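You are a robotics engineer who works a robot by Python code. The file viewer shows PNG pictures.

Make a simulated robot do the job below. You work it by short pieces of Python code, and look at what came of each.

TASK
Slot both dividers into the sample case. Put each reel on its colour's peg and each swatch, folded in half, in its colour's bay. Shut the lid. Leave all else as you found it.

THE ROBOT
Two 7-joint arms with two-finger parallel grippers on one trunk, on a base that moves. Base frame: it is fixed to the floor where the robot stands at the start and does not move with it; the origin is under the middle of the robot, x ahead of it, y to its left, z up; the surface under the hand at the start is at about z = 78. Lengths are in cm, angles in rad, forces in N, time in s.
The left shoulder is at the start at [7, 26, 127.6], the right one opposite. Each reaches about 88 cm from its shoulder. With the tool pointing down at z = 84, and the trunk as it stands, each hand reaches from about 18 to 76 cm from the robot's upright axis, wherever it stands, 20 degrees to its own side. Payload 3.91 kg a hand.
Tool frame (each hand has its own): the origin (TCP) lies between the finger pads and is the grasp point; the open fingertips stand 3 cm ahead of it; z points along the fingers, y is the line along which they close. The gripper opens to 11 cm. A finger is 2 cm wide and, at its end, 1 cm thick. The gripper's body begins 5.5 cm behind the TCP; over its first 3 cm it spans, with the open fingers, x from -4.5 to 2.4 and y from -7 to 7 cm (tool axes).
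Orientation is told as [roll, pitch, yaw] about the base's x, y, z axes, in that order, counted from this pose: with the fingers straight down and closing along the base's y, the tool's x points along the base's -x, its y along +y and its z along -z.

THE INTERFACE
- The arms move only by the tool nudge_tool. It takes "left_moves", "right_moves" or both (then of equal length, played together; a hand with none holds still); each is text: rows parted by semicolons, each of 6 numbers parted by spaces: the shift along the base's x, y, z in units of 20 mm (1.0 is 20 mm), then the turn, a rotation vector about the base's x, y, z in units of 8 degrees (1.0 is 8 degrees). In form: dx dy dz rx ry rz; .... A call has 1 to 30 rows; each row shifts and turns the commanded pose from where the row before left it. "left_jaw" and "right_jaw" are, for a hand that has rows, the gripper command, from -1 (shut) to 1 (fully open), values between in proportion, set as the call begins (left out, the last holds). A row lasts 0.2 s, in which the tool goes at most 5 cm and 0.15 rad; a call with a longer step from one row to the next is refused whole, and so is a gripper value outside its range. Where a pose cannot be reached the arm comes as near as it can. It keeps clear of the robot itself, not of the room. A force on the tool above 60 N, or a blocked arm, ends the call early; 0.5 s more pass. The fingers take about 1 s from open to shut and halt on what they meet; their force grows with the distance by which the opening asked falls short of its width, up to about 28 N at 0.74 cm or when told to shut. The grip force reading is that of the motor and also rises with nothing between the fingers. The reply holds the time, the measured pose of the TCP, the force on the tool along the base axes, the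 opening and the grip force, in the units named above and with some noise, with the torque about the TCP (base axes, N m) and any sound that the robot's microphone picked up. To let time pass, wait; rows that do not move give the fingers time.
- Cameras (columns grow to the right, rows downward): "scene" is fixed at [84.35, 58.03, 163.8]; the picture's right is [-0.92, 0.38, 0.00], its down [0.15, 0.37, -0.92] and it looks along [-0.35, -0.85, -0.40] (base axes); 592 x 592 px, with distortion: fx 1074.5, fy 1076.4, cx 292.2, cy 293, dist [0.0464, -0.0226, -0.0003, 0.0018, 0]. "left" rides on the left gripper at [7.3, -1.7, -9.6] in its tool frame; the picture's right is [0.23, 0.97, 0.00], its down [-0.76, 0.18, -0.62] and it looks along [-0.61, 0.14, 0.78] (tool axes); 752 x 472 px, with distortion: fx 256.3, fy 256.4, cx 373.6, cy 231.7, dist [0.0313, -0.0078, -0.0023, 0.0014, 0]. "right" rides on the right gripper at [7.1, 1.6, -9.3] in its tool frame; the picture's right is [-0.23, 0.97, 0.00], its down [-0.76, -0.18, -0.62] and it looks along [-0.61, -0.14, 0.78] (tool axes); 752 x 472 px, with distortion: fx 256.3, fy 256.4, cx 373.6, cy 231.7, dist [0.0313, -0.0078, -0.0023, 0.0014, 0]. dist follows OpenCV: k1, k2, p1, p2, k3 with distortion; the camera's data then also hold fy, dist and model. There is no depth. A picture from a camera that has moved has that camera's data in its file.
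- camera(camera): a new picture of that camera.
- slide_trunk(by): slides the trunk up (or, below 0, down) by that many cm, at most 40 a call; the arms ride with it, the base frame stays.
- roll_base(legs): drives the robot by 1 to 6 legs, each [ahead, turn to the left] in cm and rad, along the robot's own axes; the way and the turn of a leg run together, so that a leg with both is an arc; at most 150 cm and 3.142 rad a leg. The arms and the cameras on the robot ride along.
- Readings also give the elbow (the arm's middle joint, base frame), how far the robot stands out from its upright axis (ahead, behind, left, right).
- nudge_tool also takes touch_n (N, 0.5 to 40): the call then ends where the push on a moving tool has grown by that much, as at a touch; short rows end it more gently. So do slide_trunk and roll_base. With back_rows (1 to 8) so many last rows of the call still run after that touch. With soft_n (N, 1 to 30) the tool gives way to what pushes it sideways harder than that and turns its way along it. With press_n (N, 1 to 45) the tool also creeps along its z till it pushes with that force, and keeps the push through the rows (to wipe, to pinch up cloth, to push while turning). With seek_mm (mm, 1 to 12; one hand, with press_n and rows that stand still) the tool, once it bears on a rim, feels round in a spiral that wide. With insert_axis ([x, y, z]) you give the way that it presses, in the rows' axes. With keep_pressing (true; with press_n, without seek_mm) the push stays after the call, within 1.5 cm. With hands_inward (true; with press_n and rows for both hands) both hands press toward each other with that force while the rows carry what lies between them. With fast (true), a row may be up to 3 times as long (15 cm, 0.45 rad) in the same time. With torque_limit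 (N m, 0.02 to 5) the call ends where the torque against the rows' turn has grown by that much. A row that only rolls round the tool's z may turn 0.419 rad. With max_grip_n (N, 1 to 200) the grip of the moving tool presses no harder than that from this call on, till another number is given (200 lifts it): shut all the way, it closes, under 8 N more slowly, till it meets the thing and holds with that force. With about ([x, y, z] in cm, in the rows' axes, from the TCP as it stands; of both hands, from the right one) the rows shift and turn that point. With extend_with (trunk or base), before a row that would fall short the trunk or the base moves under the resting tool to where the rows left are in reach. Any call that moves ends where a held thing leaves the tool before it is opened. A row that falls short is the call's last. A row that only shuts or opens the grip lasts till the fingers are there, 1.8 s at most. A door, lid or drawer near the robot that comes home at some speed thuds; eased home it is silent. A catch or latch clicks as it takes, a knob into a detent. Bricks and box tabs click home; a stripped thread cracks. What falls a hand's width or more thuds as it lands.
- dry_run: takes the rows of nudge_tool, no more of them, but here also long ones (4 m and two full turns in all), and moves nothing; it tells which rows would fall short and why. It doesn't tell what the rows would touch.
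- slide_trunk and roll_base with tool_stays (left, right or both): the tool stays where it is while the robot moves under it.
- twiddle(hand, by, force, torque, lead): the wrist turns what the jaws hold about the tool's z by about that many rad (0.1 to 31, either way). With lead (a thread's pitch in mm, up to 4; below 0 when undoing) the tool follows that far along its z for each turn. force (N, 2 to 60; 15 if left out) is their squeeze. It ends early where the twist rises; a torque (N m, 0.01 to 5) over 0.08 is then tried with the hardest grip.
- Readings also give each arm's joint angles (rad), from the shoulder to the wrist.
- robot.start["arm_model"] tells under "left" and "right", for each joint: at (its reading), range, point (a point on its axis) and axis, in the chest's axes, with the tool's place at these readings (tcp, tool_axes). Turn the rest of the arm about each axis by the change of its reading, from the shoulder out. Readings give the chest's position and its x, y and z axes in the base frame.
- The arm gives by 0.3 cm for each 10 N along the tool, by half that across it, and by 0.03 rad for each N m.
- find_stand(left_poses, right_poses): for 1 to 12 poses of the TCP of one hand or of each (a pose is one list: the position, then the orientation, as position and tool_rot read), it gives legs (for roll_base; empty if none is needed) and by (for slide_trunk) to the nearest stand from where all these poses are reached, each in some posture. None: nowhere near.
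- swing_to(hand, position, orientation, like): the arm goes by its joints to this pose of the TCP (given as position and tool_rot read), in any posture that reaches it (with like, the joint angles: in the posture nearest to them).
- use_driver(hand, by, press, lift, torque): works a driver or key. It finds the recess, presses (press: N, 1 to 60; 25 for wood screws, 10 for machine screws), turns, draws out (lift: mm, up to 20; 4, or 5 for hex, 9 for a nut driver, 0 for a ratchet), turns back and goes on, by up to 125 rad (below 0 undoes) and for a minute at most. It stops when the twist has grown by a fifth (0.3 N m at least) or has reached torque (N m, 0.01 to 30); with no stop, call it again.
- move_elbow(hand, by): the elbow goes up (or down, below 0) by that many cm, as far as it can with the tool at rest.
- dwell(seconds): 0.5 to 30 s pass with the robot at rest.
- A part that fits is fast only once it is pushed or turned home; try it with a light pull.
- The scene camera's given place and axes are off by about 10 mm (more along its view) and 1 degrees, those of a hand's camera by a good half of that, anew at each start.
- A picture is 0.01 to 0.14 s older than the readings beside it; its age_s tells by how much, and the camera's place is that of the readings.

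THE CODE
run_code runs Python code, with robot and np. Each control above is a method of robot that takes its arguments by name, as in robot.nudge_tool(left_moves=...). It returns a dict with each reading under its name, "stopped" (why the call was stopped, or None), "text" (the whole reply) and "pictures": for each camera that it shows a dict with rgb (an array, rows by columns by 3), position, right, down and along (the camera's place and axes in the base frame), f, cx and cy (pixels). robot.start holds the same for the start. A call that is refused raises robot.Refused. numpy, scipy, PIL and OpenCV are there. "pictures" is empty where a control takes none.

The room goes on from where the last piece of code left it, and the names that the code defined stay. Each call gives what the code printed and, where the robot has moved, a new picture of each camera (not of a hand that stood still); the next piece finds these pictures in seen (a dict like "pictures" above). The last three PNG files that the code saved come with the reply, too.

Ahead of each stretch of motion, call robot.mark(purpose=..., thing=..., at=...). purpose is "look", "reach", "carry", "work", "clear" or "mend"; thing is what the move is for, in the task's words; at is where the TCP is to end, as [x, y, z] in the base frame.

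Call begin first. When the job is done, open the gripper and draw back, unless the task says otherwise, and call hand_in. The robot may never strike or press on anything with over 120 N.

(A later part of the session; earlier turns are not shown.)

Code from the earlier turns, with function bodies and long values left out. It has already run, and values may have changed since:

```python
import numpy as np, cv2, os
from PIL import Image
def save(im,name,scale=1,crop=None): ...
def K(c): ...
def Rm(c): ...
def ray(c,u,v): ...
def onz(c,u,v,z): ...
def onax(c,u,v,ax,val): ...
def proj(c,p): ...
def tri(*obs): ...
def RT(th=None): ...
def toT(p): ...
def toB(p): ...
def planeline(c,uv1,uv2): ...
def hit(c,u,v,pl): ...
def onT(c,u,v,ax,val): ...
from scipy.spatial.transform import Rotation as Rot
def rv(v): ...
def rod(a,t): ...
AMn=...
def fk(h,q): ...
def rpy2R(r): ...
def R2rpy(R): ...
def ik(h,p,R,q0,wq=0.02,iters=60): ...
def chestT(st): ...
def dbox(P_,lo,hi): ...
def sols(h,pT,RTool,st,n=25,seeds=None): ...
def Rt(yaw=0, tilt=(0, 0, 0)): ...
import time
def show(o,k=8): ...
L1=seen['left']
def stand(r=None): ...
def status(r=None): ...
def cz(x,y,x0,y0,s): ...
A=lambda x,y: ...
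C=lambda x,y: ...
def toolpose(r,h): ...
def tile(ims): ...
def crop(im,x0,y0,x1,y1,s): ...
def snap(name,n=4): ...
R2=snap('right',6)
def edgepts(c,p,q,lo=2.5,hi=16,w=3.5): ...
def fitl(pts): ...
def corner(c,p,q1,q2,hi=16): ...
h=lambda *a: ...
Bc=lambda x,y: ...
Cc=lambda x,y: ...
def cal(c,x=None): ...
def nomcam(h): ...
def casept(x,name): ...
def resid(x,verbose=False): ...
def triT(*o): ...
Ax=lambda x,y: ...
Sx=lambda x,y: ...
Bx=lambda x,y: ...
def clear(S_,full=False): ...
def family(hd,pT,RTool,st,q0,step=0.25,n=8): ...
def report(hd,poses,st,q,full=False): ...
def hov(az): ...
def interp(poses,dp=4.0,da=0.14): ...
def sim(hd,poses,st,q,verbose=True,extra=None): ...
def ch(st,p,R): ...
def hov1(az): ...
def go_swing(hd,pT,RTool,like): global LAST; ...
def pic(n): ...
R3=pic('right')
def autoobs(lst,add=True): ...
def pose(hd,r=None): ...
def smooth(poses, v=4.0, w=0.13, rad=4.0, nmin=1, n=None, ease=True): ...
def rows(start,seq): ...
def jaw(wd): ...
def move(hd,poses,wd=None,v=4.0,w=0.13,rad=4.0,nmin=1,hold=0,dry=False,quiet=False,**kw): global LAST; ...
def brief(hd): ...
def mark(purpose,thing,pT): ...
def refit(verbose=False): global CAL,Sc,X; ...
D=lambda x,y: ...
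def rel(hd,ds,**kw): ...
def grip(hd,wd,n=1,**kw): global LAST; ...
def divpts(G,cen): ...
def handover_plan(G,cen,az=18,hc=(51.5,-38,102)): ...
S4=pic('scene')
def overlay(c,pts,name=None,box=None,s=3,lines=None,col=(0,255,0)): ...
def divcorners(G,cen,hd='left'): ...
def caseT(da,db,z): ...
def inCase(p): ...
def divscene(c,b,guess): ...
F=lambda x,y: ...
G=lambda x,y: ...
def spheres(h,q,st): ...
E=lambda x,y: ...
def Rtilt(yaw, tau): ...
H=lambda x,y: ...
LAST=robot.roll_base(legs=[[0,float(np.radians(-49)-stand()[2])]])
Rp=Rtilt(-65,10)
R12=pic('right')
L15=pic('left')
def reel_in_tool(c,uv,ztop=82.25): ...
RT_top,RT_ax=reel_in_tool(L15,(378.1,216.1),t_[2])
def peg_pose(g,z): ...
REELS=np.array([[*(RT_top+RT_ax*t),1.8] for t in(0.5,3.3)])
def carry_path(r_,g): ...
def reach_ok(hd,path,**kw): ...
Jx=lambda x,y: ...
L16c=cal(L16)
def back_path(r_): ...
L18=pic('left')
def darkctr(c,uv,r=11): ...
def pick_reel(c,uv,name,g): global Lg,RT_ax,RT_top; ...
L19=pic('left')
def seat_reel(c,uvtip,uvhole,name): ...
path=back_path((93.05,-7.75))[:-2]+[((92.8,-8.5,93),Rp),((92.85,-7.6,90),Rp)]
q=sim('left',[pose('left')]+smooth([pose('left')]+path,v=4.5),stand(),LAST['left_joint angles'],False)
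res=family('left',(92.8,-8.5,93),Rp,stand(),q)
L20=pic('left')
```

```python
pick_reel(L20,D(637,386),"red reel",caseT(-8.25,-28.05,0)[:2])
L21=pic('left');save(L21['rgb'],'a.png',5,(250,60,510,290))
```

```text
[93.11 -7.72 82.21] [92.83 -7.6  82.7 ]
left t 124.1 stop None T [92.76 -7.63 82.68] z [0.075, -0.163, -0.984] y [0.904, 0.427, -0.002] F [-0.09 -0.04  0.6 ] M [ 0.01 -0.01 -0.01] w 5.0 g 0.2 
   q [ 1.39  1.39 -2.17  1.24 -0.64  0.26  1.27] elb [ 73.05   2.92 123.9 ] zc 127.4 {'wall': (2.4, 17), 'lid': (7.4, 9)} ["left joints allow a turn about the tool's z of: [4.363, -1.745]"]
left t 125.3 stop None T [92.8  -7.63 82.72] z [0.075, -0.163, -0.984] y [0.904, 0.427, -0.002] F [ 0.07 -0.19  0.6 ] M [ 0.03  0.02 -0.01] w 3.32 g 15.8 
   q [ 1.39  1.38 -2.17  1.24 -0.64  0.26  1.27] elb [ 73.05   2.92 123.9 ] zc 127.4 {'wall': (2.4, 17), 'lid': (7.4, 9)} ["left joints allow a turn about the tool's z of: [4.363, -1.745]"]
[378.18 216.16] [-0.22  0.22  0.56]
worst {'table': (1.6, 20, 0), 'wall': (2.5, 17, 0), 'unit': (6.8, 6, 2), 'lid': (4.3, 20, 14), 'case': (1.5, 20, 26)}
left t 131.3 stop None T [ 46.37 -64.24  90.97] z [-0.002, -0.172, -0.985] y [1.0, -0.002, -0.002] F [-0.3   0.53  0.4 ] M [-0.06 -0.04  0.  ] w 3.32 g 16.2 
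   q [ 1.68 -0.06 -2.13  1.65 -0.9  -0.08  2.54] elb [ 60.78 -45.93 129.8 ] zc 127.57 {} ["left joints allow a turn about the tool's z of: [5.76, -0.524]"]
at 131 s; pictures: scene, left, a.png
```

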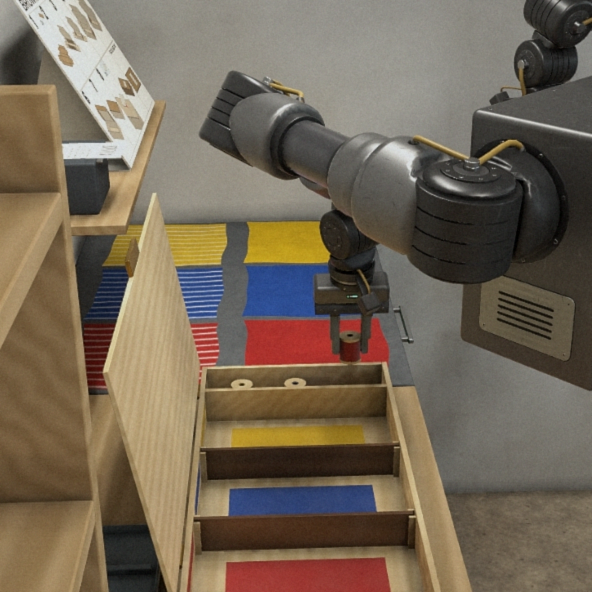

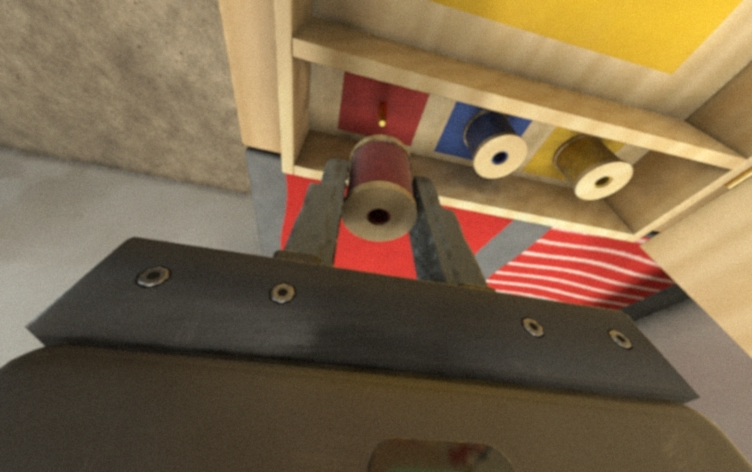

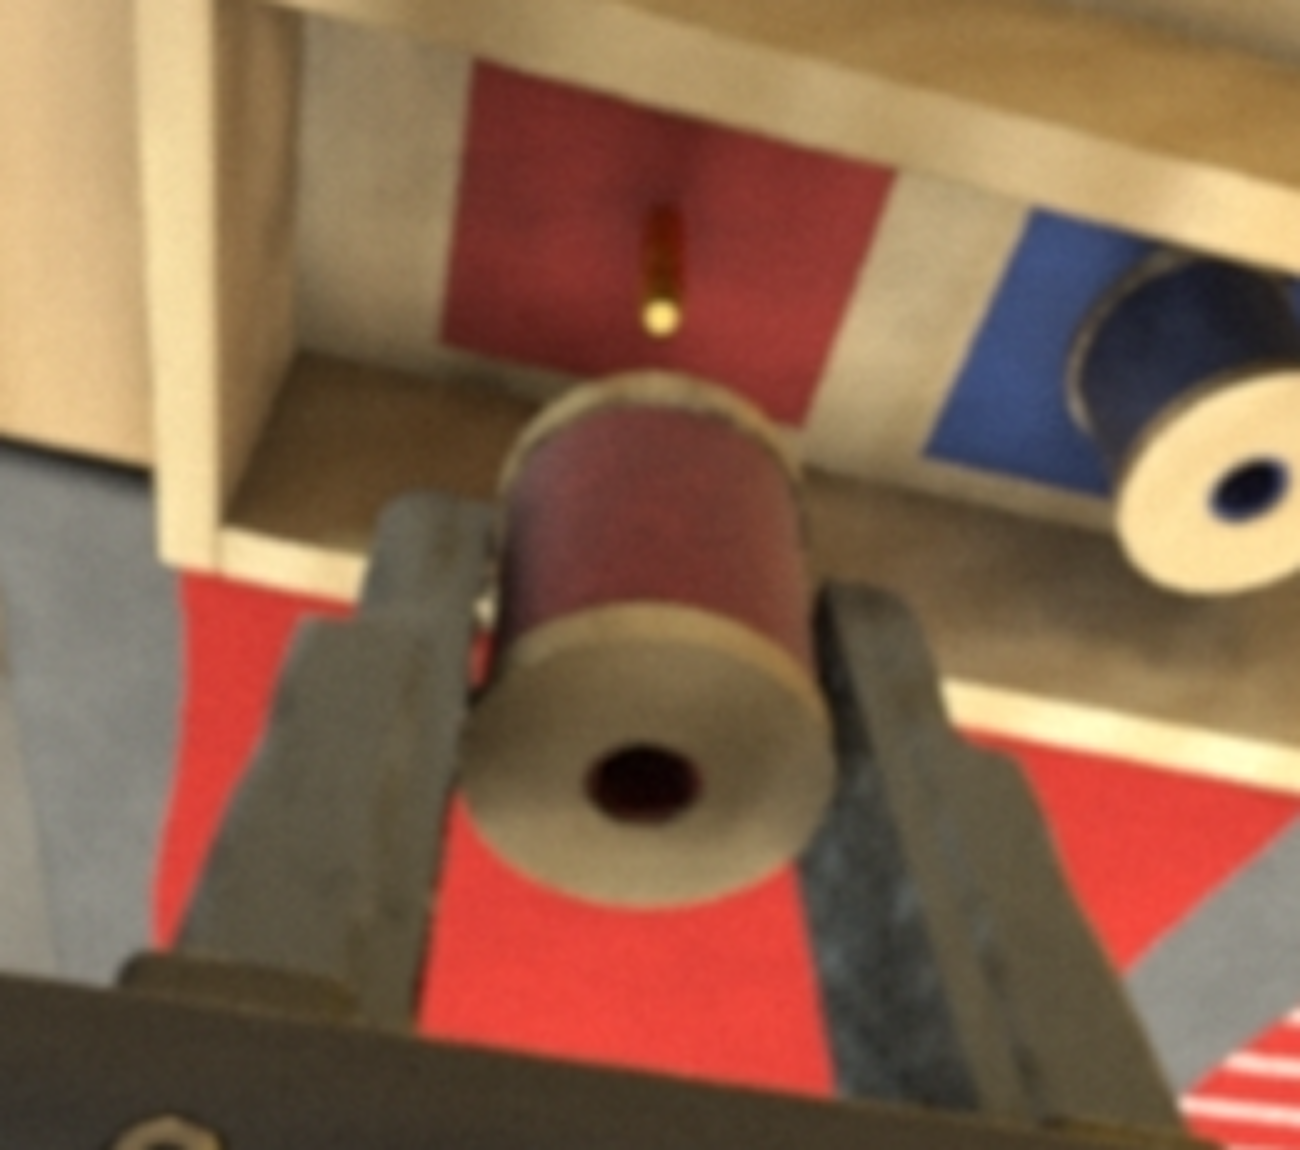

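```python
seat_reel(L21,Jx(661,318),Jx(645,784),"red reel")
if pose('left')[0][2]<83.3:
    mark("clear","red reel",pose('left')[0]+[0,0,9]);grip('left',5.0)
def ortho(c,z=77.9,box=(30,102,-158,-66),s=10):
    cc=cal(c);a0,a1,b0,b1=box
    aa,bb=np.meshgrid(np.arange(a1,a0,-1/s),np.arange(b1,b0,-1/s),indexing='ij');Pw=toB(np.c_[aa.ravel(),bb.ravel(),np.full(aa.size,z)])
    q=(Pw-cc['position'])@Rm(cc);x=q[:,0]/q[:,2];y=q[:,1]/q[:,2];r2=x*x+y*y;k1,k2,p1,p2,_=cc['dist'];f=1+k1*r2+k2*r2*r2
    u=cc['f']*(x*f+2*p1*x*y+p2*(r2+2*x*x))+cc['cx'];v=cc['fy']*(y*f+p1*(r2+2*y*y)+2*p2*x*y)+cc['cy'];bad=(q[:,2]<1)|(r2>3.5);u[bad]=-9;v[bad]=-9
    o=cv2.remap(c['rgb'],u.reshape(aa.shape).astype(np.float32),v.reshape(aa.shape).astype(np.float32),cv2.INTER_CUBIC).copy()
    for a in range(int(np.ceil(a0/5))*5,int(a1)+1,5):
        y_=int(round((a1-a)*s));cv2.putText(o,str(a),(1,y_-2),0,0.4,(0,255,0),1)
        for b in range(int(np.ceil(b0/5))*5,int(b1)+1,5): cv2.drawMarker(o,(int(round((b1-b)*s)),y_),(0,255,0),cv2.MARKER_CROSS,5,1)
    for b in range(int(np.ceil(b0/5))*5,int(b1)+1,5): cv2.putText(o,str(b),(int(round((b1-b)*s))-14,11),0,0.36,(0,255,0),1)
    return o
Image.fromarray(ortho(S4,s=13)).save('a.png');Image.fromarray(ortho(R3,s=13)).save('b.png')
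```

```text
[ 46.65 -64.51  81.25] [ 46.61 -64.51  90.46] [ 0.04 -0.  ]
left t 135.5 stop stopped in row 14 (left hand): the force on the tool changed by as much as was asked; the commanded pose now lies on the row's line, as far along as the tool got T [ 46.43 -64.22  82.84] z [-0.0, -0.174, -0.985] y [1.0, -0.001, 0.0] F [-0.44 -2.52  1.  ] M [-0.05 -0.09  0.02] w 3.32 g 15.9 
   q [ 1.46 -0.06 -2.14  1.49 -0.89 -0.19  2.4 ] elb [ 60.49 -45.72 121.9 ] zc 127.5 {'case': (3.9, 17)} ["left joints allow a turn about the tool's z of: [5.585, -0.873]", "stopped in row 14 (left hand): the force on the tool changed by as much as was asked; the commanded pose now lies on the row's line, as far along as the tool got"]
left t 136.3 stop None T [ 46.43 -64.11  82.8 ] z [-0.002, -0.173, -0.985] y [1.0, 0.0, -0.002] F [ 0.13 -0.06  0.2 ] M [0.02 0.02 0.  ] w 5.0 g 0.1 
   q [ 1.46 -0.06 -2.14  1.49 -0.89 -0.19  2.4 ] elb [ 60.49 -45.72 121.9 ] zc 127.51 {'case': (3.8, 17)} ["left joints allow a turn about the tool's z of: [5.585, -0.873]"]
at 136 s; pictures: scene, left, a.png, b.png
```

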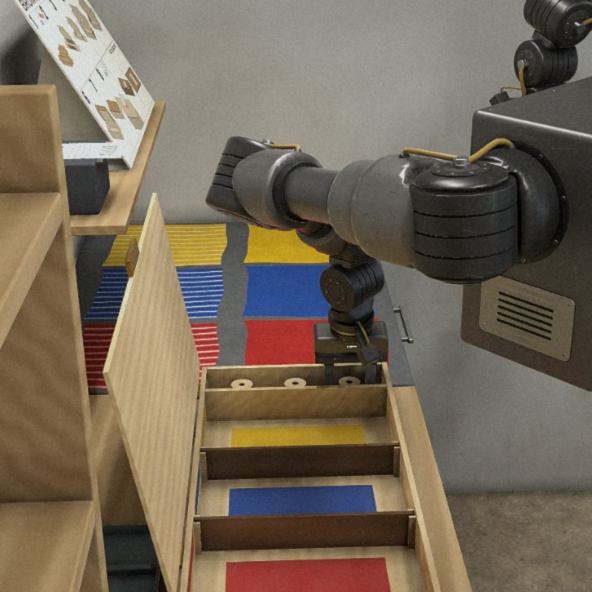

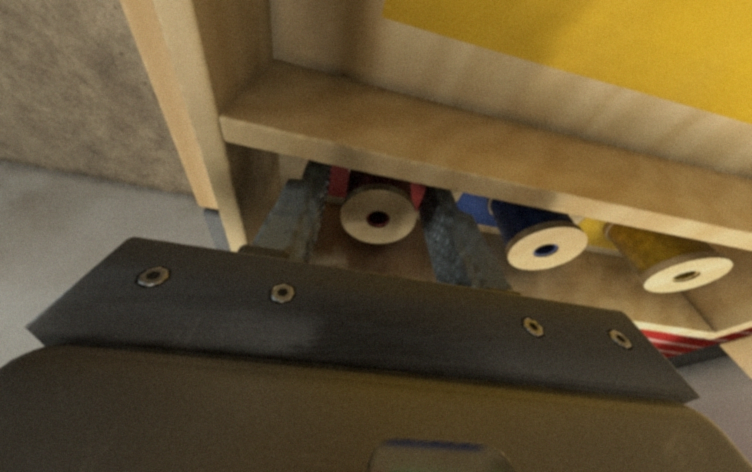

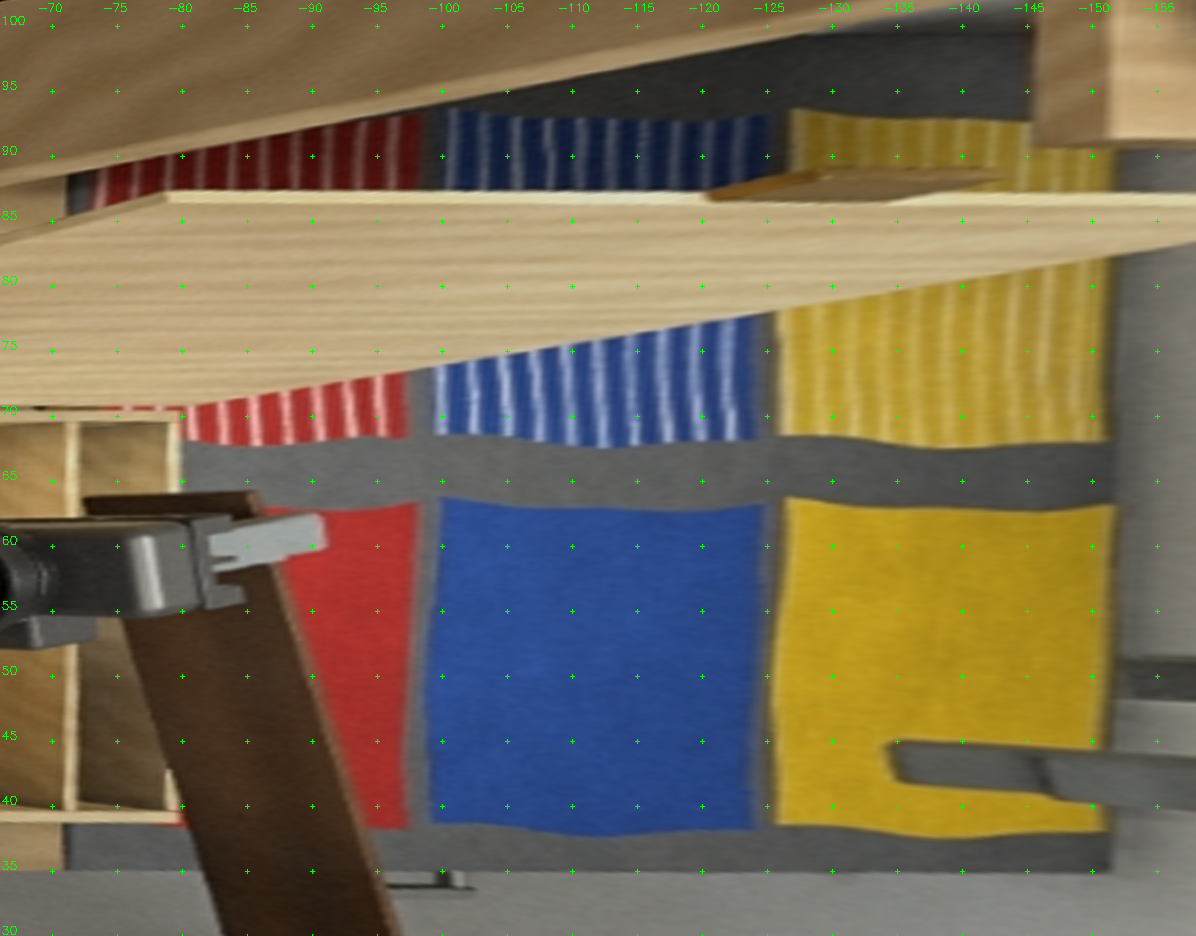

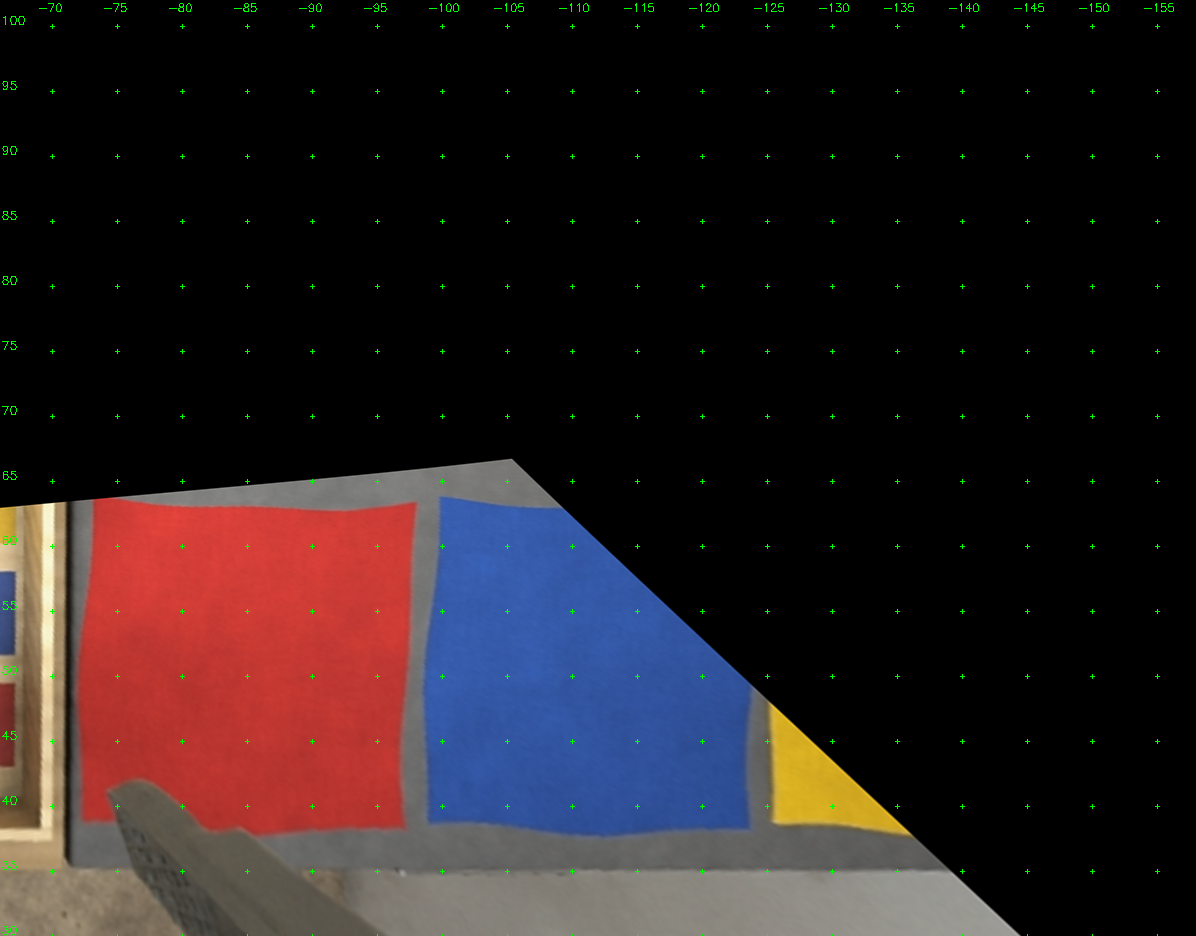

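```python
def ikj3(hd,pT,RTool,st,q0,j3=-2.2):
    Rc,tc=chestT(st);p=Rc.T@(np.array(pT,float)-tc);R=Rc.T@RTool;m=AMn[hd];q=np.array(q0,float);q[2]=j3;idx=[0,1,3,4,5,6]
    for it in range(30):
        P_,R_,pts,axs=fk(hd,q);e=np.r_[(p-P_)/30,Rot.from_matrix(R@R_.T).as_rotvec()]
        if np.linalg.norm(e)<5e-4:break
        J=np.vstack([np.cross(axs,P_-pts).T/30,axs.T])[:,idx];dq=J.T@np.linalg.solve(J@J.T+4e-4*np.eye(6),e);n=np.abs(dq).max()
        q[idx]+=dq*min(1,0.4/n)
    else: return q,-1
    mar=np.minimum(q-m['rng'][:,0],m['rng'][:,1]-q);mar[2]=9;mar[3]=min(mar[3],q[3]-0.45);mar[1]*=2
    return q,mar.min()
def lean(yaw,ang): return rv([np.radians(ang),0,0])@Rt(yaw)   # ang>0: wrist toward -b
print(lean(0,25)[:,2])
SW=dict(red=-85.2,blue=-111.8,yellow=-138.4);BAY=dict(red=-20.4,blue=-36.47,yellow=-52.55)
def pickposes(bm,a0=37.8): return [('left',(a0+23,bm,80.9),Rt(180),0.4),('right',(a0+2,bm,80.9),Rt(180),-0.7),('left',(a0+23,bm,96),Rt(180),0.4),('right',(a0+2,bm,96),Rt(180),-0.7)]
def placeposes(bc): return [('left',(44.5,bc+8,95),lean(0,15),2.2),('right',(65.5,bc+8,95),lean(0,15),-2.4),('left',(44.5,bc-5,82.7),lean(0,25),2.2),('right',(65.5,bc-5,82.7),lean(0,25),-2.4)]
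def score(poses,st,verbose=False):
    w=9;cl=99
    for hd,p,R,j7 in poses:
        q,m=ikj3(hd,p,R,st,[1.7,0.2,-2.2,1.4,-0.9,0.2,j7]);w=min(w,m)
        if verbose:print('   ',hd,p,q,round(m,2),spheres(hd,q,st)[6,:3],clear(spheres(hd,q,st),True))
        if w<-0.5 and not verbose:break
    return w
t0=time.time()
for zc in(116,124):
    print('zc',zc)
    for db in(25,32,39,46,52):
        sc=[(round(score(pickposes(-100),(10,-100+db,np.radians(hd_),zc)),2),hd_) for hd_ in range(-70,-20,5)];print(' pick db',db,max(sc))
    for db in(18,25,32,39,46):
        sc=[(round(score(placeposes(-36),(10,-36-db,np.radians(hd_),zc)),2),hd_) for hd_ in range(15,70,5)];print(' place db',db,max(sc))
print(time.time()-t0)
```

```text
[ 0.    0.42 -0.91]
zc 116
 pick db 25 (0.45, -40)
 pick db 32 (0.41, -40)
 pick db 39 (0.34, -55)
 pick db 46 (0.25, -60)
 pick db 52 (0.06, -65)
 place db 18 (-0.33, 25)
 place db 25 (-0.18, 30)
 place db 32 (0.01, 35)
 place db 39 (0.03, 45)
 place db 46 (-0.24, 60)
zc 124
 pick db 25 (0.47, -40)
 pick db 32 (0.44, -40)
 pick db 39 (0.4, -55)
 pick db 46 (0.31, -60)
 pick db 52 (-1, -25)
 place db 18 (-0.23, 25)
 place db 25 (-0.07, 30)
 place db 32 (0.06, 35)
 place db 39 (0.01, 45)
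 place db 46 (-0.25, 60)
0.8602874279022217
at 136 s; pictures: none, as the robot has not moved
```

```python
for st in [(10,-36-32,np.radians(35),122),(10,-36-39,np.radians(45),122),(5,-36-32,np.radians(35),122)]:
    print(st);score(placeposes(-36),st,True)
score(pickposes(-100),(10,-100+39,np.radians(-52),122),True)
```

```text
(10, -68, 0.6108652381980153, 122)
    left (44.5, -28, 95) [ 1.94  0.07 -2.2   1.83 -1.14  0.09  2.63] 0.33 [ 30.11 -21.76 134.02] {}
    right (65.5, -28, 95) [ 1.72 -0.15 -2.2   0.81 -0.87  0.51 -2.92] 0.09 [ 56.02 -57.32 125.8 ] {'lid': (3.1, 16)}
    left (44.5, -41, 82.7) [ 1.59 -0.33 -2.2   1.61 -1.36 -0.11  2.92] 0.08 [ 37.88 -34.72 120.77] {'table': (7.9, 15), 'case': (1.7, 15)}
    right (65.5, -41, 82.7) [ 1.57  0.31 -2.2   1.46 -0.52 -0.03 -2.91] 0.09 [ 65.94 -71.48 120.32] {'table': (7.9, 15), 'case': (1.7, 15), 'wshelf': (5.6, 6), 'lid': (0.9, 16)}
(10, -75, 0.7853981633974483, 122)
    left (44.5, -28, 95) [ 1.89 -0.03 -2.2   1.51 -1.13  0.16  2.28] 0.33 [ 24.75 -28.34 132.06] {}
    right (65.5, -28, 95) [ 1.67 -0.11 -2.2   0.62 -0.94  0.55 -2.97] 0.03 [ 55.   -57.35 123.95] {'lid': (3.1, 16)}
    left (44.5, -41, 82.7) [ 1.58 -0.35 -2.2   1.43 -1.32 -0.14  2.6 ] 0.1 [ 31.91 -38.   120.37] {'table': (7.9, 15), 'case': (1.7, 15)}
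    right (65.5, -41, 82.7) [ 1.57  0.39 -2.2   1.44 -0.53 -0.05 -2.85] 0.16 [ 67.21 -71.44 120.25] {'table': (7.9, 15), 'case': (1.7, 15), 'wshelf': (4.3, 6), 'lid': (0.9, 16)}
(5, -68, 0.6108652381980153, 122)
    left (44.5, -28, 95) [ 1.91 -0.01 -2.2   1.6  -1.15  0.17  2.51] 0.31 [ 27.11 -24.09 132.69] {}
    right (65.5, -28, 95) [ 1.53 -0.37 -2.2   0.02 -1.18  0.76 -3.46] -1 [ 44.53 -52.52 118.76] {'lid': (4.6, 16)}
    left (44.5, -41, 82.7) [ 1.56 -0.38 -2.2   1.36 -1.35 -0.06  2.73] 0.04 [ 33.19 -36.55 119.97] {'table': (7.9, 15), 'case': (1.7, 15)}
    right (65.5, -41, 82.7) [ 1.56  0.31 -2.2   1.29 -0.52  0.11 -3.01] -0.01 [ 60.96 -71.63 119.68] {'table': (7.9, 15), 'case': (1.7, 15), 'lid': (0.9, 16)}
    left (60.8, -100, 80.9) [ 1.54  0.12 -2.2   1.06 -0.99  0.27  0.36] 0.48 [ 59.78 -78.91 118.89] {}
    right (39.8, -100, 80.9) [ 1.59 -0.11 -2.2   1.45 -0.94  0.09 -0.89] 0.52 [  22.02 -107.89  120.9 ] {}
    left (60.8, -100, 96) [ 1.85  0.17 -2.2   1.28 -1.08  0.42  0.46] 0.38 [ 60.59 -76.96 130.7 ] {'wshelf': (7.7, 18)}
    right (39.8, -100, 96) [ 1.98 -0.09 -2.2   1.68 -0.87  0.34 -0.72] 0.6 [  20.15 -106.36  135.36] {}
at 136 s; pictures: none, as the robot has not moved
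```

```python
def lean(ang,back=10,yaw=0): return rv([np.radians(ang),0,0])@rv([0,-np.radians(back),0])@Rt(yaw)
print(lean(25)[:,2])
def placeposes(bc): return [('left',(44.5,bc+7,95),lean(12,10,-8),2.2),('right',(64.2,bc+7,95),lean(12,10,-10),-2.4),('left',(44.5,bc-5,82.7),lean(24,10,-8),2.2),('right',(64.2,bc-5,82.7),lean(24,10,-10),-2.4)]
for zc in(118,123,127.5):
    print('zc',zc)
    for db in(25,29,33,37,41,45):
        sc=[(round(score(placeposes(-36),(10,-36-db,np.radians(hd_),zc)),2),hd_) for hd_ in range(15,70,3)];print(' place db',db,max(sc))
    for db in(33,39,45,49):
        sc=[(round(score(pickposes(-100),(10,-100+db,np.radians(hd_),zc)),2),hd_) for hd_ in range(-70,-20,3)];print(' pick db',db,max(sc))
score(placeposes(-36),(10,-36-37,np.radians(42),123),True)
```

```text
[ 0.17  0.42 -0.89]
zc 118
 place db 25 (-0.14, 30)
 place db 29 (-0.02, 36)
 place db 33 (0.11, 39)
 place db 37 (0.22, 42)
 place db 41 (0.21, 48)
 place db 45 (0.16, 54)
 pick db 33 (0.41, -40)
 pick db 39 (0.35, -49)
 pick db 45 (0.29, -61)
 pick db 49 (0.2, -61)
zc 123
 place db 25 (-0.07, 30)
 place db 29 (0.04, 36)
 place db 33 (0.15, 39)
 place db 37 (0.19, 42)
 place db 41 (0.23, 48)
 place db 45 (0.18, 54)
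 pick db 33 (0.43, -40)
 pick db 39 (0.39, -52)
 pick db 45 (0.33, -58)
 pick db 49 (0.08, -64)
zc 127.5
 place db 25 (0.03, 30)
 place db 29 (0.08, 36)
 place db 33 (0.13, 39)
 place db 37 (0.2, 42)
 place db 41 (0.25, 48)
 place db 45 (0.1, 54)
 pick db 33 (0.45, -43)
 pick db 39 (0.42, -52)
 pick db 45 (0.21, -61)
 pick db 49 (-1, -22)
    left (44.5, -29, 95) [ 1.9   0.11 -2.2   1.77 -0.98 -0.05  2.3 ] 0.48 [ 23.78 -23.48 133.7 ] {}
    right (64.2, -29, 95) [ 1.72 -0.13 -2.2   0.87 -0.97  0.3  -2.65] 0.35 [ 55.06 -57.29 126.78] {'lid': (5.8, 16)}
    left (44.5, -41, 82.7) [ 1.56 -0.27 -2.2   1.64 -1.27 -0.37  2.63] 0.19 [ 32.77 -34.46 120.84] {'table': (7.9, 15), 'case': (1.7, 15)}
    right (64.2, -41, 82.7) [ 1.56  0.3  -2.2   1.52 -0.62 -0.3  -2.58] 0.42 [ 65.84 -69.49 120.8 ] {'table': (7.8, 15), 'case': (1.6, 15), 'wshelf': (5.7, 6), 'lid': (3.7, 16)}
at 136 s; pictures: none, as the robot has not moved
```

```python
R12c=cal(R12);s0=stand()
Image.fromarray(np.clip(crop(R12['rgb'],150,0,400,270,4).astype(float)*1.5,0,255).astype(np.uint8)).save('a.png')
Image.fromarray(np.clip(crop(R2['rgb'],320,80,540,290,5).astype(float)*1.8,0,255).astype(np.uint8)).save('b.png')
for z in (22,25,28):
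    pts=np.array([onT(R12c,u,v,2,z) for u,v in [(238,160),(250,134),(290,122),(330,138),(353,180),(346,208),(243,190)]]);print(z,np.hypot(pts[:,0]-s0[0],pts[:,1]-s0[1]))
for z in (0,3,6):
    pts=np.array([onT(R12c,u,v,2,z) for u,v in [(262,107),(295,99),(330,108),(357,138)]]);print(z,np.hypot(pts[:,0]-s0[0],pts[:,1]-s0[1]))
print(onT(R12c,311,38,2,0),onT(R12c,317,20,2,0),onT(R12c,231,193,2,0))
R2c=cal(R2);print(onT(R2c,443,103,2,0),onT(R2c,430,116,2,0),onT(R2c,342,225,2,0))
print(onT(cal(L1),298,104,2,0),onT(cal(L1),118,129,2,0))
```

```text
22 [24.34 24.03 23.39 23.35 23.01 23.44 25.54]
25 [23.28 23.95 24.27 24.46 23.39 22.73 23.53]
28 [22.37 24.   25.19 25.56 23.86 22.18 21.6 ]
0 [28.73 26.61 26.37 25.98]
3 [28.58 27.16 27.21 26.6 ]
6 [28.51 27.73 28.04 27.25]
[ 37.43 -68.66   0.  ] [ 38.15 -74.47  -0.  ] [39.68 15.88  0.  ]
[ 39.12 -66.78   0.  ] [ 38.18 -73.86   0.  ] [  37.74 -149.31    0.  ]
[39.35 16.31  0.  ] [ 39.3  -68.33   0.  ]
at 136 s; pictures: a.png, b.png
```

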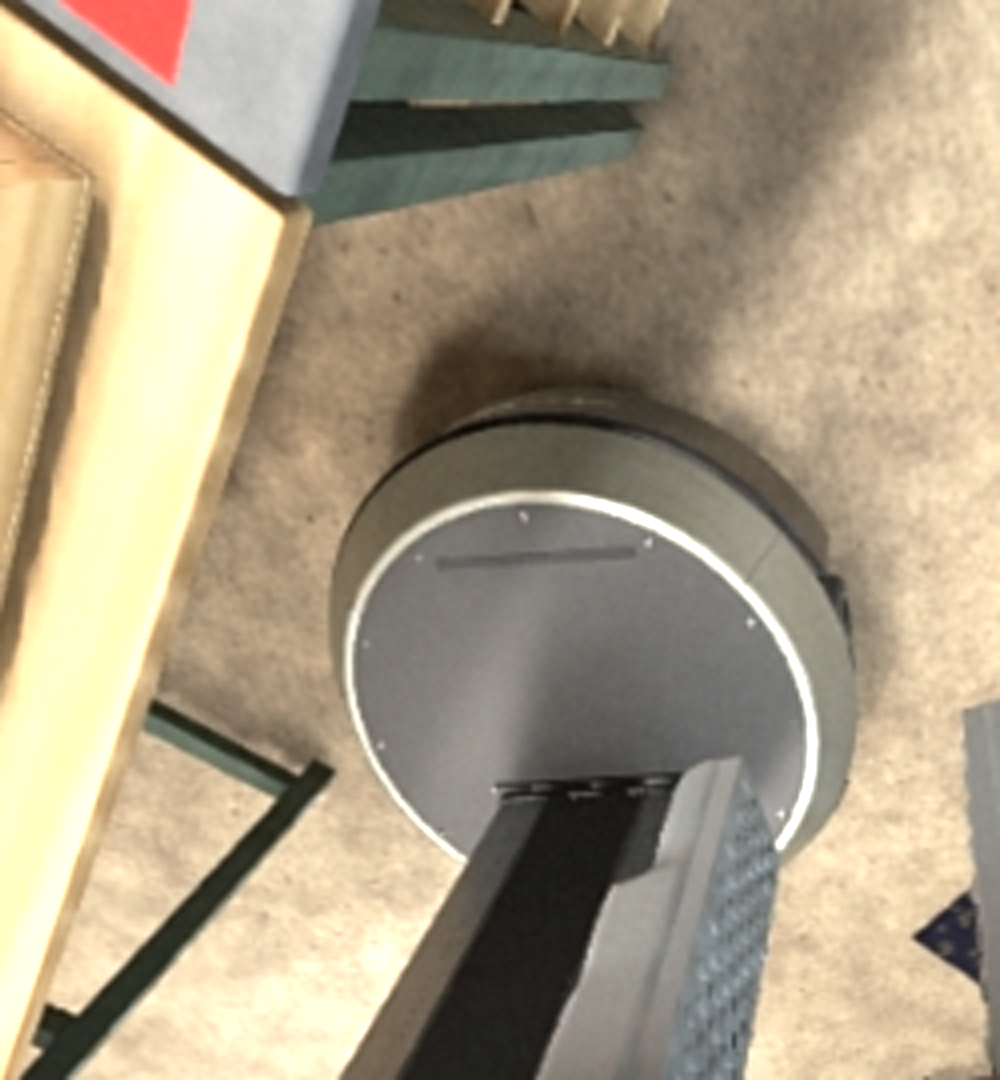

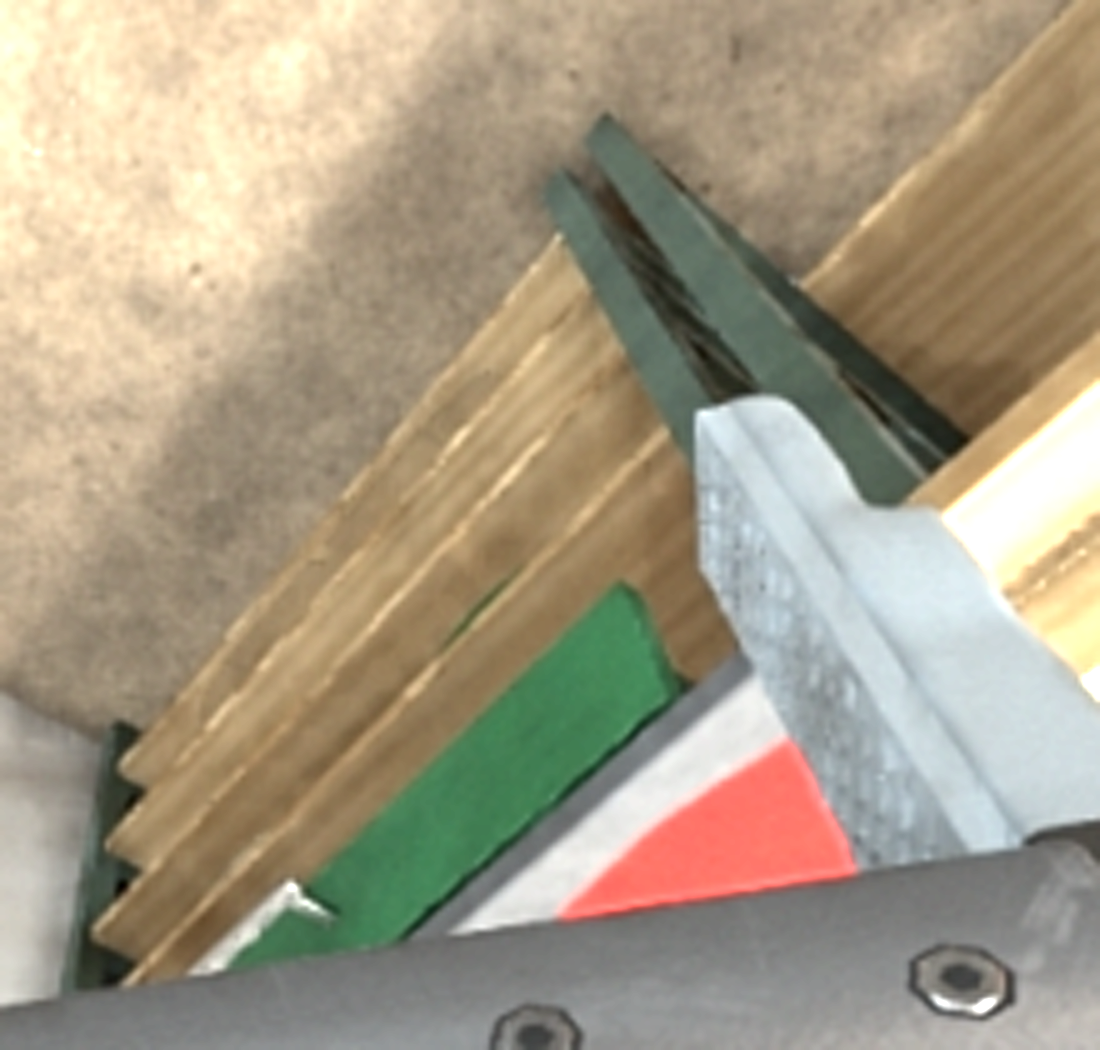

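```python
def pickposes(bm,a0=37.8): return [('left',(a0+22.3,bm,80.9),Rt(180),0.4),('right',(a0+2.7,bm,80.9),Rt(180),-0.7),('left',(a0+22.3,bm,96),Rt(180),0.4),('right',(a0+2.7,bm,96),Rt(180),-0.7)]
for zc in(116,122):
  for col,a0,bs in(('red',8.5,(-54,-57,-60)),('blue',7,(-70,-73,-76,-79)),('yellow',7,(-88,-91,-94,-97))):
    for b0 in bs:
        s1=max((round(score(pickposes(SW[col]),(a0,b0,np.radians(hd_),zc)),2),hd_) for hd_ in range(-70,-20,3))
        s2=max((round(score(placeposes(BAY[col]),(a0,b0,np.radians(hd_),zc)),2),hd_) for hd_ in range(15,70,3))
        print(zc,col,b0,s1,s2)
```

```text
116 red -54 (0.41, -40) (0.14, 36)
116 red -57 (0.43, -34) (0.23, 39)
116 red -60 (0.45, -34) (0.21, 45)
116 blue -70 (0.27, -55) (0.19, 36)
116 blue -73 (0.3, -52) (0.13, 42)
116 blue -76 (0.34, -49) (0.14, 45)
116 blue -79 (0.37, -46) (0.07, 51)
116 yellow -88 (-1, -22) (0.18, 39)
116 yellow -91 (0.11, -58) (0.12, 45)
116 yellow -94 (0.23, -58) (0.05, 48)
116 yellow -97 (0.27, -55) (0.03, 54)
122 red -54 (0.43, -37) (0.16, 36)
122 red -57 (0.45, -34) (0.2, 42)
122 red -60 (0.47, -34) (0.23, 45)
122 blue -70 (0.33, -55) (0.17, 36)
122 blue -73 (0.36, -52) (0.16, 42)
122 blue -76 (0.38, -46) (0.12, 45)
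122 blue -79 (0.41, -46) (0.09, 51)
122 yellow -88 (-1, -22) (0.2, 39)
122 yellow -91 (-0.04, -61) (0.14, 45)
122 yellow -94 (0.2, -58) (0.05, 51)
122 yellow -97 (0.32, -55) (0.04, 54)
at 136 s; pictures: none, as the robot has not moved
```

```python
for uv in [(568,184),(715,170),(520,240),(505,250)]: print(onT(R12c,*uv,2,0))
R3c=cal(R3);print(onT(R3c,178,243,2,0),onT(R3c,78,283,2,0),onT(R3c,125,275,2,0))
def pair(c,phi,z,L=19.6,roll=0,back=0,dyaw=(0,0)):
    # c centre (a,b); phi azimuth (deg) of the line right->left; cameras both look along it. roll>0: wrists lean to the left of that direction
    Rz=RT(np.radians(phi));u=Rz[:,0];out={}
    for hd,sg,dy in(('left',1,dyaw[0]),('right',-1,dyaw[1])):
        R=Rz@rv([-np.radians(roll),0,0])@rv([0,np.radians(back),0])@Rt(180+dy)
        tip=np.array([c[0],c[1],z])+sg*u*L/2;out[hd]=(tip-3*R[:,2],R)
    return out
print(pair((55,-36),180,80,roll=24,back=10,dyaw=(-8,-10)),lean(24,10,-8))
def pairpath(keys,dp=0.25):
    K_=np.array(keys,float);out=[]
    for k0,k1 in zip(K_[:-1],K_[1:]):
        d=k1-k0;n=max(1,int(np.ceil(max(np.linalg.norm(d[[0,1,3]])/dp,np.abs(d[[2,5,6,7,8]]).max()/0.46))))
        out+=[k0+d*i/n for i in range(n)]
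    return np.array(out+[K_[-1]])
def K2(k): return pair(k[:2],k[2],k[3],k[4],k[5],k[6],k[7:9])
def pairseq(keys,v=3.5,w=0.12,rad=4.0):
    Z=pairpath(keys);k=int(rad/0.25);O=Z.copy()
    if len(keys)>2:
        for i in range(len(Z)):
            m=min(k,i,len(Z)-1-i);O[i]=Z[i-m:i+m+1].mean(0)
    Ps=[K2(o) for o in O];ds=np.zeros(len(O)-1)
    for hd in('left','right'):
        Pp=np.array([x[hd][0] for x in Ps]);Rr=Rot.from_matrix(np.array([x[hd][1] for x in Ps]))
        ds=np.maximum(ds,np.maximum(np.linalg.norm(np.diff(Pp,axis=0),axis=1)/v,(Rr[1:]*Rr[:-1].inv()).magnitude()/w))
    s=np.r_[0,np.cumsum(ds+1e-9)];T=s[-1];n=max(1,int(np.ceil(T+(1.3 if T>1.5 else 0))));wt=np.ones(n)
    if n>=3:wt[0]=.5;wt[-1]=.45
    if n>=7:wt[1]=.9;wt[-2]=.85
    u=np.cumsum(wt)/wt.sum()*T
    return [np.array([np.interp(x,s,O[:,j]) for j in range(9)]) for x in u]
def pairsim(seq,st,qs,every=3):
    qs={k:np.array(v,float) for k,v in qs.items()};Rc,tc=chestT(st);worst={};md=99
    for i,k in enumerate(seq):
        ps=K2(k);ss={};txt=''
        for hd in qs:
            p,R=ps[hd];qs[hd],ok=ik(hd,Rc.T@(p-tc),Rc.T@R,qs[hd]);ss[hd]=spheres(hd,qs[hd],st);txt+=' %s %s'%('ok' if ok else 'FAIL',qs[hd])
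            for n,v in clear(ss[hd],True).items():
                if v[0]<worst.get((hd,n),(99,))[0]:worst[(hd,n)]=(*v,i)
        d=np.linalg.norm(ss['left'][:,None,:3]-ss['right'][None,:,:3],axis=2)-ss['left'][:,None,3]-ss['right'][None,:,3];md=min(md,d.min())
        if i%every==0 or i==len(seq)-1 or 'FAIL' in txt:print(i,k[:4],txt,round(d.min(),1))
    print(worst,'arm-arm',round(md,1));return qs
def key(c,phi,z,L=19.6,roll=0,back=0,dl=0,dr=0): return [c[0],c[1],phi,z,L,roll,back,dl,dr]
def neutral(st,r=44,z=96.5,dphi=90): 
    p=ch(st,(r,0,0),np.eye(3))[0];return key(p[:2],np.degrees(st[2])+dphi,z)
stP=(8.5,-58,np.radians(-36),121);stQ=(8.5,-58,np.radians(43),121)
k0=key((50.3,-85.2),0,77.9);qs={hd:ikj3(hd,*K2(k0)[hd],stP,[1.7,0.2,-2.2,1.4,-0.9,0.2,j7])[0] for hd,j7 in(('left',.4),('right',-.7))}
qs=pairsim(pairseq([k0,key((50.3,-85.2),0,93),neutral(stP)]),stP,qs)
bc=BAY['red']
qs=pairsim(pairseq([neutral(stQ),key((54.6,bc+7),180,96,roll=10,back=10,dl=-8,dr=-10),key((54.6,bc+7),180,90,roll=10,back=10,dl=-8,dr=-10),key((54.6,bc-4),180,80,roll=24,back=10,dl=-8,dr=-10)]),stQ,qs)
```

```text
[-96.03 -95.38   0.  ]
[-143.66 -140.73    0.  ]
[-110.1   -59.22    0.  ]
[-110.08  -48.9    -0.  ]
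[-60.98  57.64   0.  ] [-109.27  143.      0.  ] [-96.37 105.25   0.  ]
{'left': (array([ 44.68, -37.2 ,  82.7 ]), array([[-0.98,  0.14,  0.17],
       [ 0.2 ,  0.89,  0.4 ],
       [-0.1 ,  0.42, -0.9 ]])), 'right': (array([ 64.28, -37.2 ,  82.7 ]), array([[-0.97,  0.17,  0.17],
       [ 0.23,  0.89,  0.4 ],
       [-0.09,  0.43, -0.9 ]]))} [[-0.98  0.14  0.17]
 [ 0.2   0.89  0.4 ]
 [-0.1   0.42 -0.9 ]]
0 [ 50.3  -85.2    0.    79.64]  ok [ 1.62  0.03 -2.18  1.26 -0.99  0.22  0.33] ok [ 1.67 -0.04 -2.18  1.83 -0.95 -0.05 -0.38] 4.6
3 [ 50.29 -85.2    0.09  89.76]  ok [ 1.8   0.08 -2.1   1.39 -1.1   0.32  0.38] ok [ 1.88  0.01 -2.05  1.97 -1.02  0.11 -0.29] 4.6
6 [ 48.27 -84.76  17.68  94.15]  ok [ 1.87  0.18 -1.98  1.62 -1.2   0.27  0.8 ] ok [ 1.99  0.1  -2.03  2.05 -1.02  0.19 -0.6 ] 4.6
9 [ 45.91 -84.25  38.24  95.48]  ok [ 1.87  0.25 -1.88  1.87 -1.27  0.21  1.33] ok [ 2.04  0.17 -2.07  2.07 -1.    0.22 -1.01] 4.6
12 [ 44.1  -83.86  54.    96.5 ]  ok [ 1.88  0.26 -1.81  2.04 -1.29  0.2   1.77] ok [ 2.07  0.19 -2.09  2.06 -0.99  0.25 -1.33] 4.6
{} arm-arm 4.6
0 [ 41.53 -27.1  135.88  96.47]  ok [ 1.88  0.27 -1.81  2.03 -1.29  0.18  1.79] ok [ 2.07  0.18 -2.11  2.   -0.99  0.26 -1.41] 4.6
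3 [ 46.51 -21.88 152.7   96.29]  ok [ 1.86  0.28 -1.82  1.93 -1.28  0.1   1.92] ok [ 2.04  0.06 -2.22  1.64 -0.98  0.34 -1.87] 4.7
6 [ 51.79 -16.34 170.52  96.1 ]  ok [ 1.84  0.23 -1.84  1.79 -1.28  0.02  2.08] ok [ 1.97 -0.08 -2.36  1.21 -0.88  0.45 -2.28] 4.8
9 [ 54.6  -14.44 180.    89.76]  ok [ 1.73  0.13 -1.92  1.66 -1.25 -0.14  2.19] ok [ 1.81 -0.12 -2.45  1.01 -0.75  0.4  -2.45] 5.0
12 [ 54.6  -21.28 180.    82.84]  ok [ 1.6  -0.12 -2.02  1.65 -1.32 -0.33  2.44] ok [ 1.75  0.14 -2.41  1.44 -0.57 -0.05 -2.4 ] 5.0
14 [ 54.6 -24.4 180.   80. ]  ok [ 1.54 -0.25 -2.07  1.58 -1.37 -0.38  2.54] ok [ 1.71  0.24 -2.44  1.55 -0.46 -0.21 -2.44] 5.0
{('right', 'lid'): (4.0, 16, 14), ('left', 'case'): (1.7, 15, 14), ('right', 'case'): (1.6, 15, 14), ('left', 'table'): (7.9, 15, 14), ('right', 'table'): (7.8, 15, 14)} arm-arm 4.6
at 136 s; pictures: none, as the robot has not moved
```

```python
def drive_to(a,b,hd_,back=False):
    global LAST
    s=stand();d=np.array([a-s[0],b-s[1]]);az=np.arctan2(d[1],d[0]);L=np.linalg.norm(d)
    if back:az+=np.pi;L=-L
    wr=lambda x:float((x+np.pi)%(2*np.pi)-np.pi)
    LAST=robot.roll_base(legs=[[0,wr(az-s[2])],[float(L),0],[0,wr(np.radians(hd_)-az)]]);status()
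def turn_to(hd_):
    global LAST
    LAST=robot.roll_base(legs=[[0,float(np.radians(hd_)-stand()[2])]]);s=stand();print('stand',s[0],s[1],np.degrees(s[2]),s[3],LAST['stopped'])
def move2(paths,wd=None,v=4.0,w=0.13,rad=4.0,dry=False,**kw):
    global LAST
    s0={hd:pose(hd) for hd in paths};n=max(len(smooth([s0[hd]]+list(paths[hd]),v,w,rad)) for hd in paths)
    rs={hd:rows(s0[hd],smooth([s0[hd]]+list(paths[hd]),v,w,rad,n=n)) for hd in paths}
    return play(rs,wd,dry,**kw)
def play(rs,wd=None,dry=False,**kw):
    global LAST
    n=len(next(iter(rs.values())))
    t=robot.dry_run(**{hd+'_moves':';'.join(rs[hd][:30]) for hd in rs})['text']
    if dry or 'every row is in reach' not in t:
        print(n,t)
        if dry:return
        raise RuntimeError('not in reach')
    for i in range(0,n,30):
        a={hd+'_moves':';'.join(rs[hd][i:i+30]) for hd in rs}
        if wd is not None and i==0:
            for hd in rs:a[hd+'_jaw']=jaw(wd)
        LAST=robot.nudge_tool(**a,**kw)
        if LAST['stopped']:break
    for hd in rs:brief(hd)
p,R=pose('left')
mark("clear","red reel",(50,-64,101))
move('left',[(p+[0,0,9],R),((50,-64,101),Rt(-135))],max_grip_n=200)
mark("reach","plain red swatch",(60,-85.5,90))
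drive_to(8.5,-58,-36)
```

```text
left t 138.8 stop None T [ 49.95 -64.06 101.08] z [-0.0, -0.003, -1.0] y [0.707, -0.708, 0.002] F [0.  0.  0.7] M [ 0.    0.   -0.01] w 5.0 g 0.1 
   q [ 1.89 -0.04 -2.08  1.58 -1.04  0.3   1.69] elb [ 60.32 -44.72 137.7 ] zc 127.45 {} ["left joints allow a turn about the tool's z of: [4.887, -1.396]"]
t 147.6 stopped stopped in leg 2: the robot was blocked (the scanner: something stands in the base's way); the commanded pose is now the measured one stand [   9.46  -54.91 -101.74  127.45]
left T [   0.13 -105.02  101.08] z [-0. -0. -1.] y [-0.14 -0.99  0.  ] F [0.  0.  0.6] w 5.0 g 0.0 
    q [ 1.89 -0.04 -2.08  1.58 -1.04  0.3   1.69] elb [  21.84 -101.73  137.7 ] (38.0, 'wshelf', 0)
right T [-33.17 -86.85 109.96] z [ 0.  0. -1.] y [-1.    0.04 -0.  ] F [-0.19 -0.07 -0.2 ] w 3.2 g 0.1 
    q [ 2.22  0.94 -2.11  2.3  -1.33  0.28 -0.45] elb [-50.09 -70.46 140.9 ] (55.6, 'wall', 18)
at 148 s; pictures: scene, right, left
```

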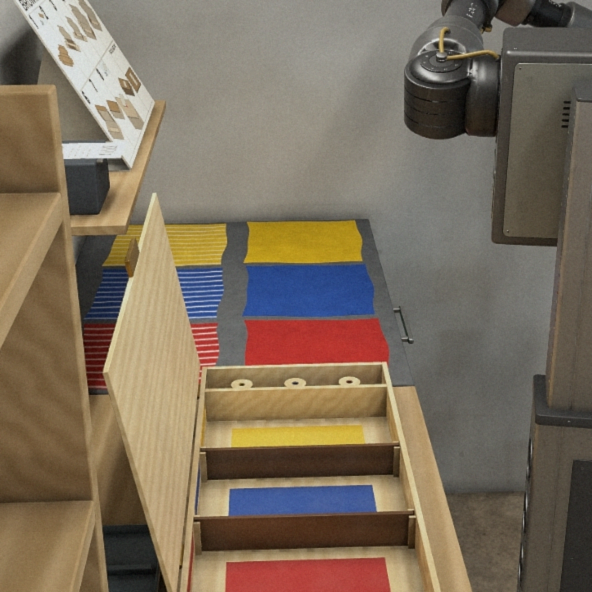

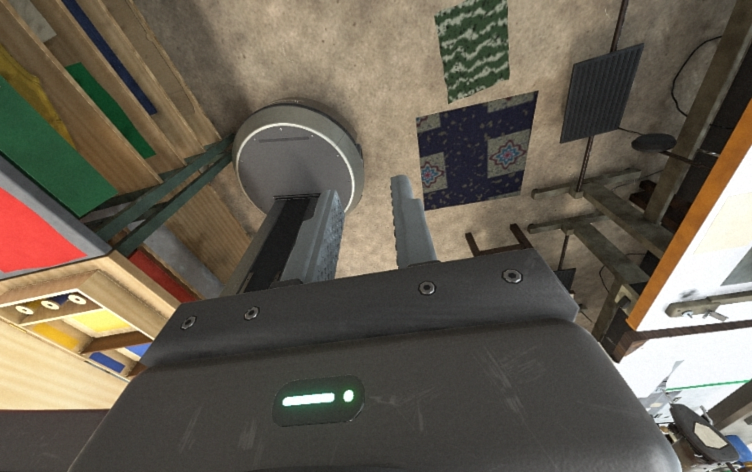

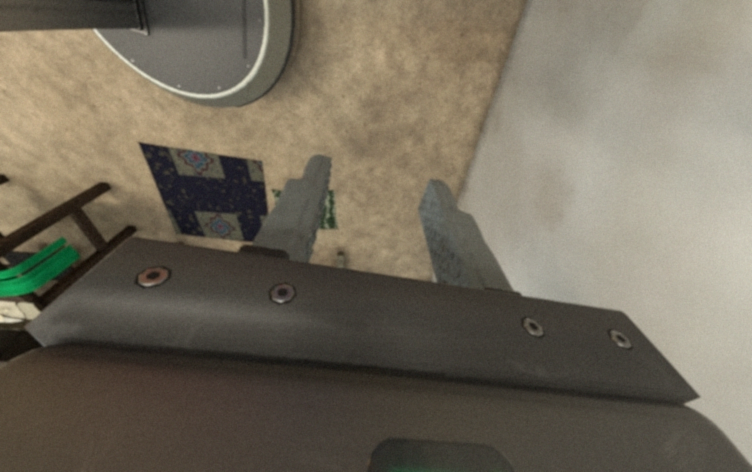

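```python
Ra=pic('right');Rac=cal(Ra);Sclear=pic('scene')
print(triT((Rac,232,141),(R12c,311,38)),onT(Rac,232,141,2,0),onT(Rac,231,133,2,0))
turn_to(-38)
if not LAST['stopped']:
    LAST=robot.slide_trunk(by=-5);status()
```

```text
(array([ 36.55, -71.75,   6.69]), [2.08, 2.08]) [ 40.76 -72.64   0.  ] [ 38.98 -75.91   0.  ]
stand 9.427134513849813 -54.96251754475755 -39.05340142835347 127.45 None
t 152.2 stopped None stand [  9.48 -54.89 -39.09 122.53]
left T [ 49.66 -86.21  96.17] z [ 0. -0. -1.] y [ 0.81 -0.58  0.  ] F [-0.26  0.12  0.3 ] w 5.0 g 0.1 
    q [ 1.89 -0.04 -2.08  1.58 -1.04  0.3   1.7 ] elb [ 56.68 -65.43 132.7 ] (14.8, 'wshelf', 6)
right T [  18.26 -107.52  105.07] z [-0.  0. -1.] y [-0.49 -0.87 -0.  ] F [-0.16  0.15 -0.3 ] w 3.2 g 0.2 
    q [ 2.22  0.95 -2.11  2.3  -1.33  0.28 -0.45] elb [  -4.08 -114.9   135.9 ] (32.1, 'wall', 6)
at 152 s; pictures: scene, right, left
```

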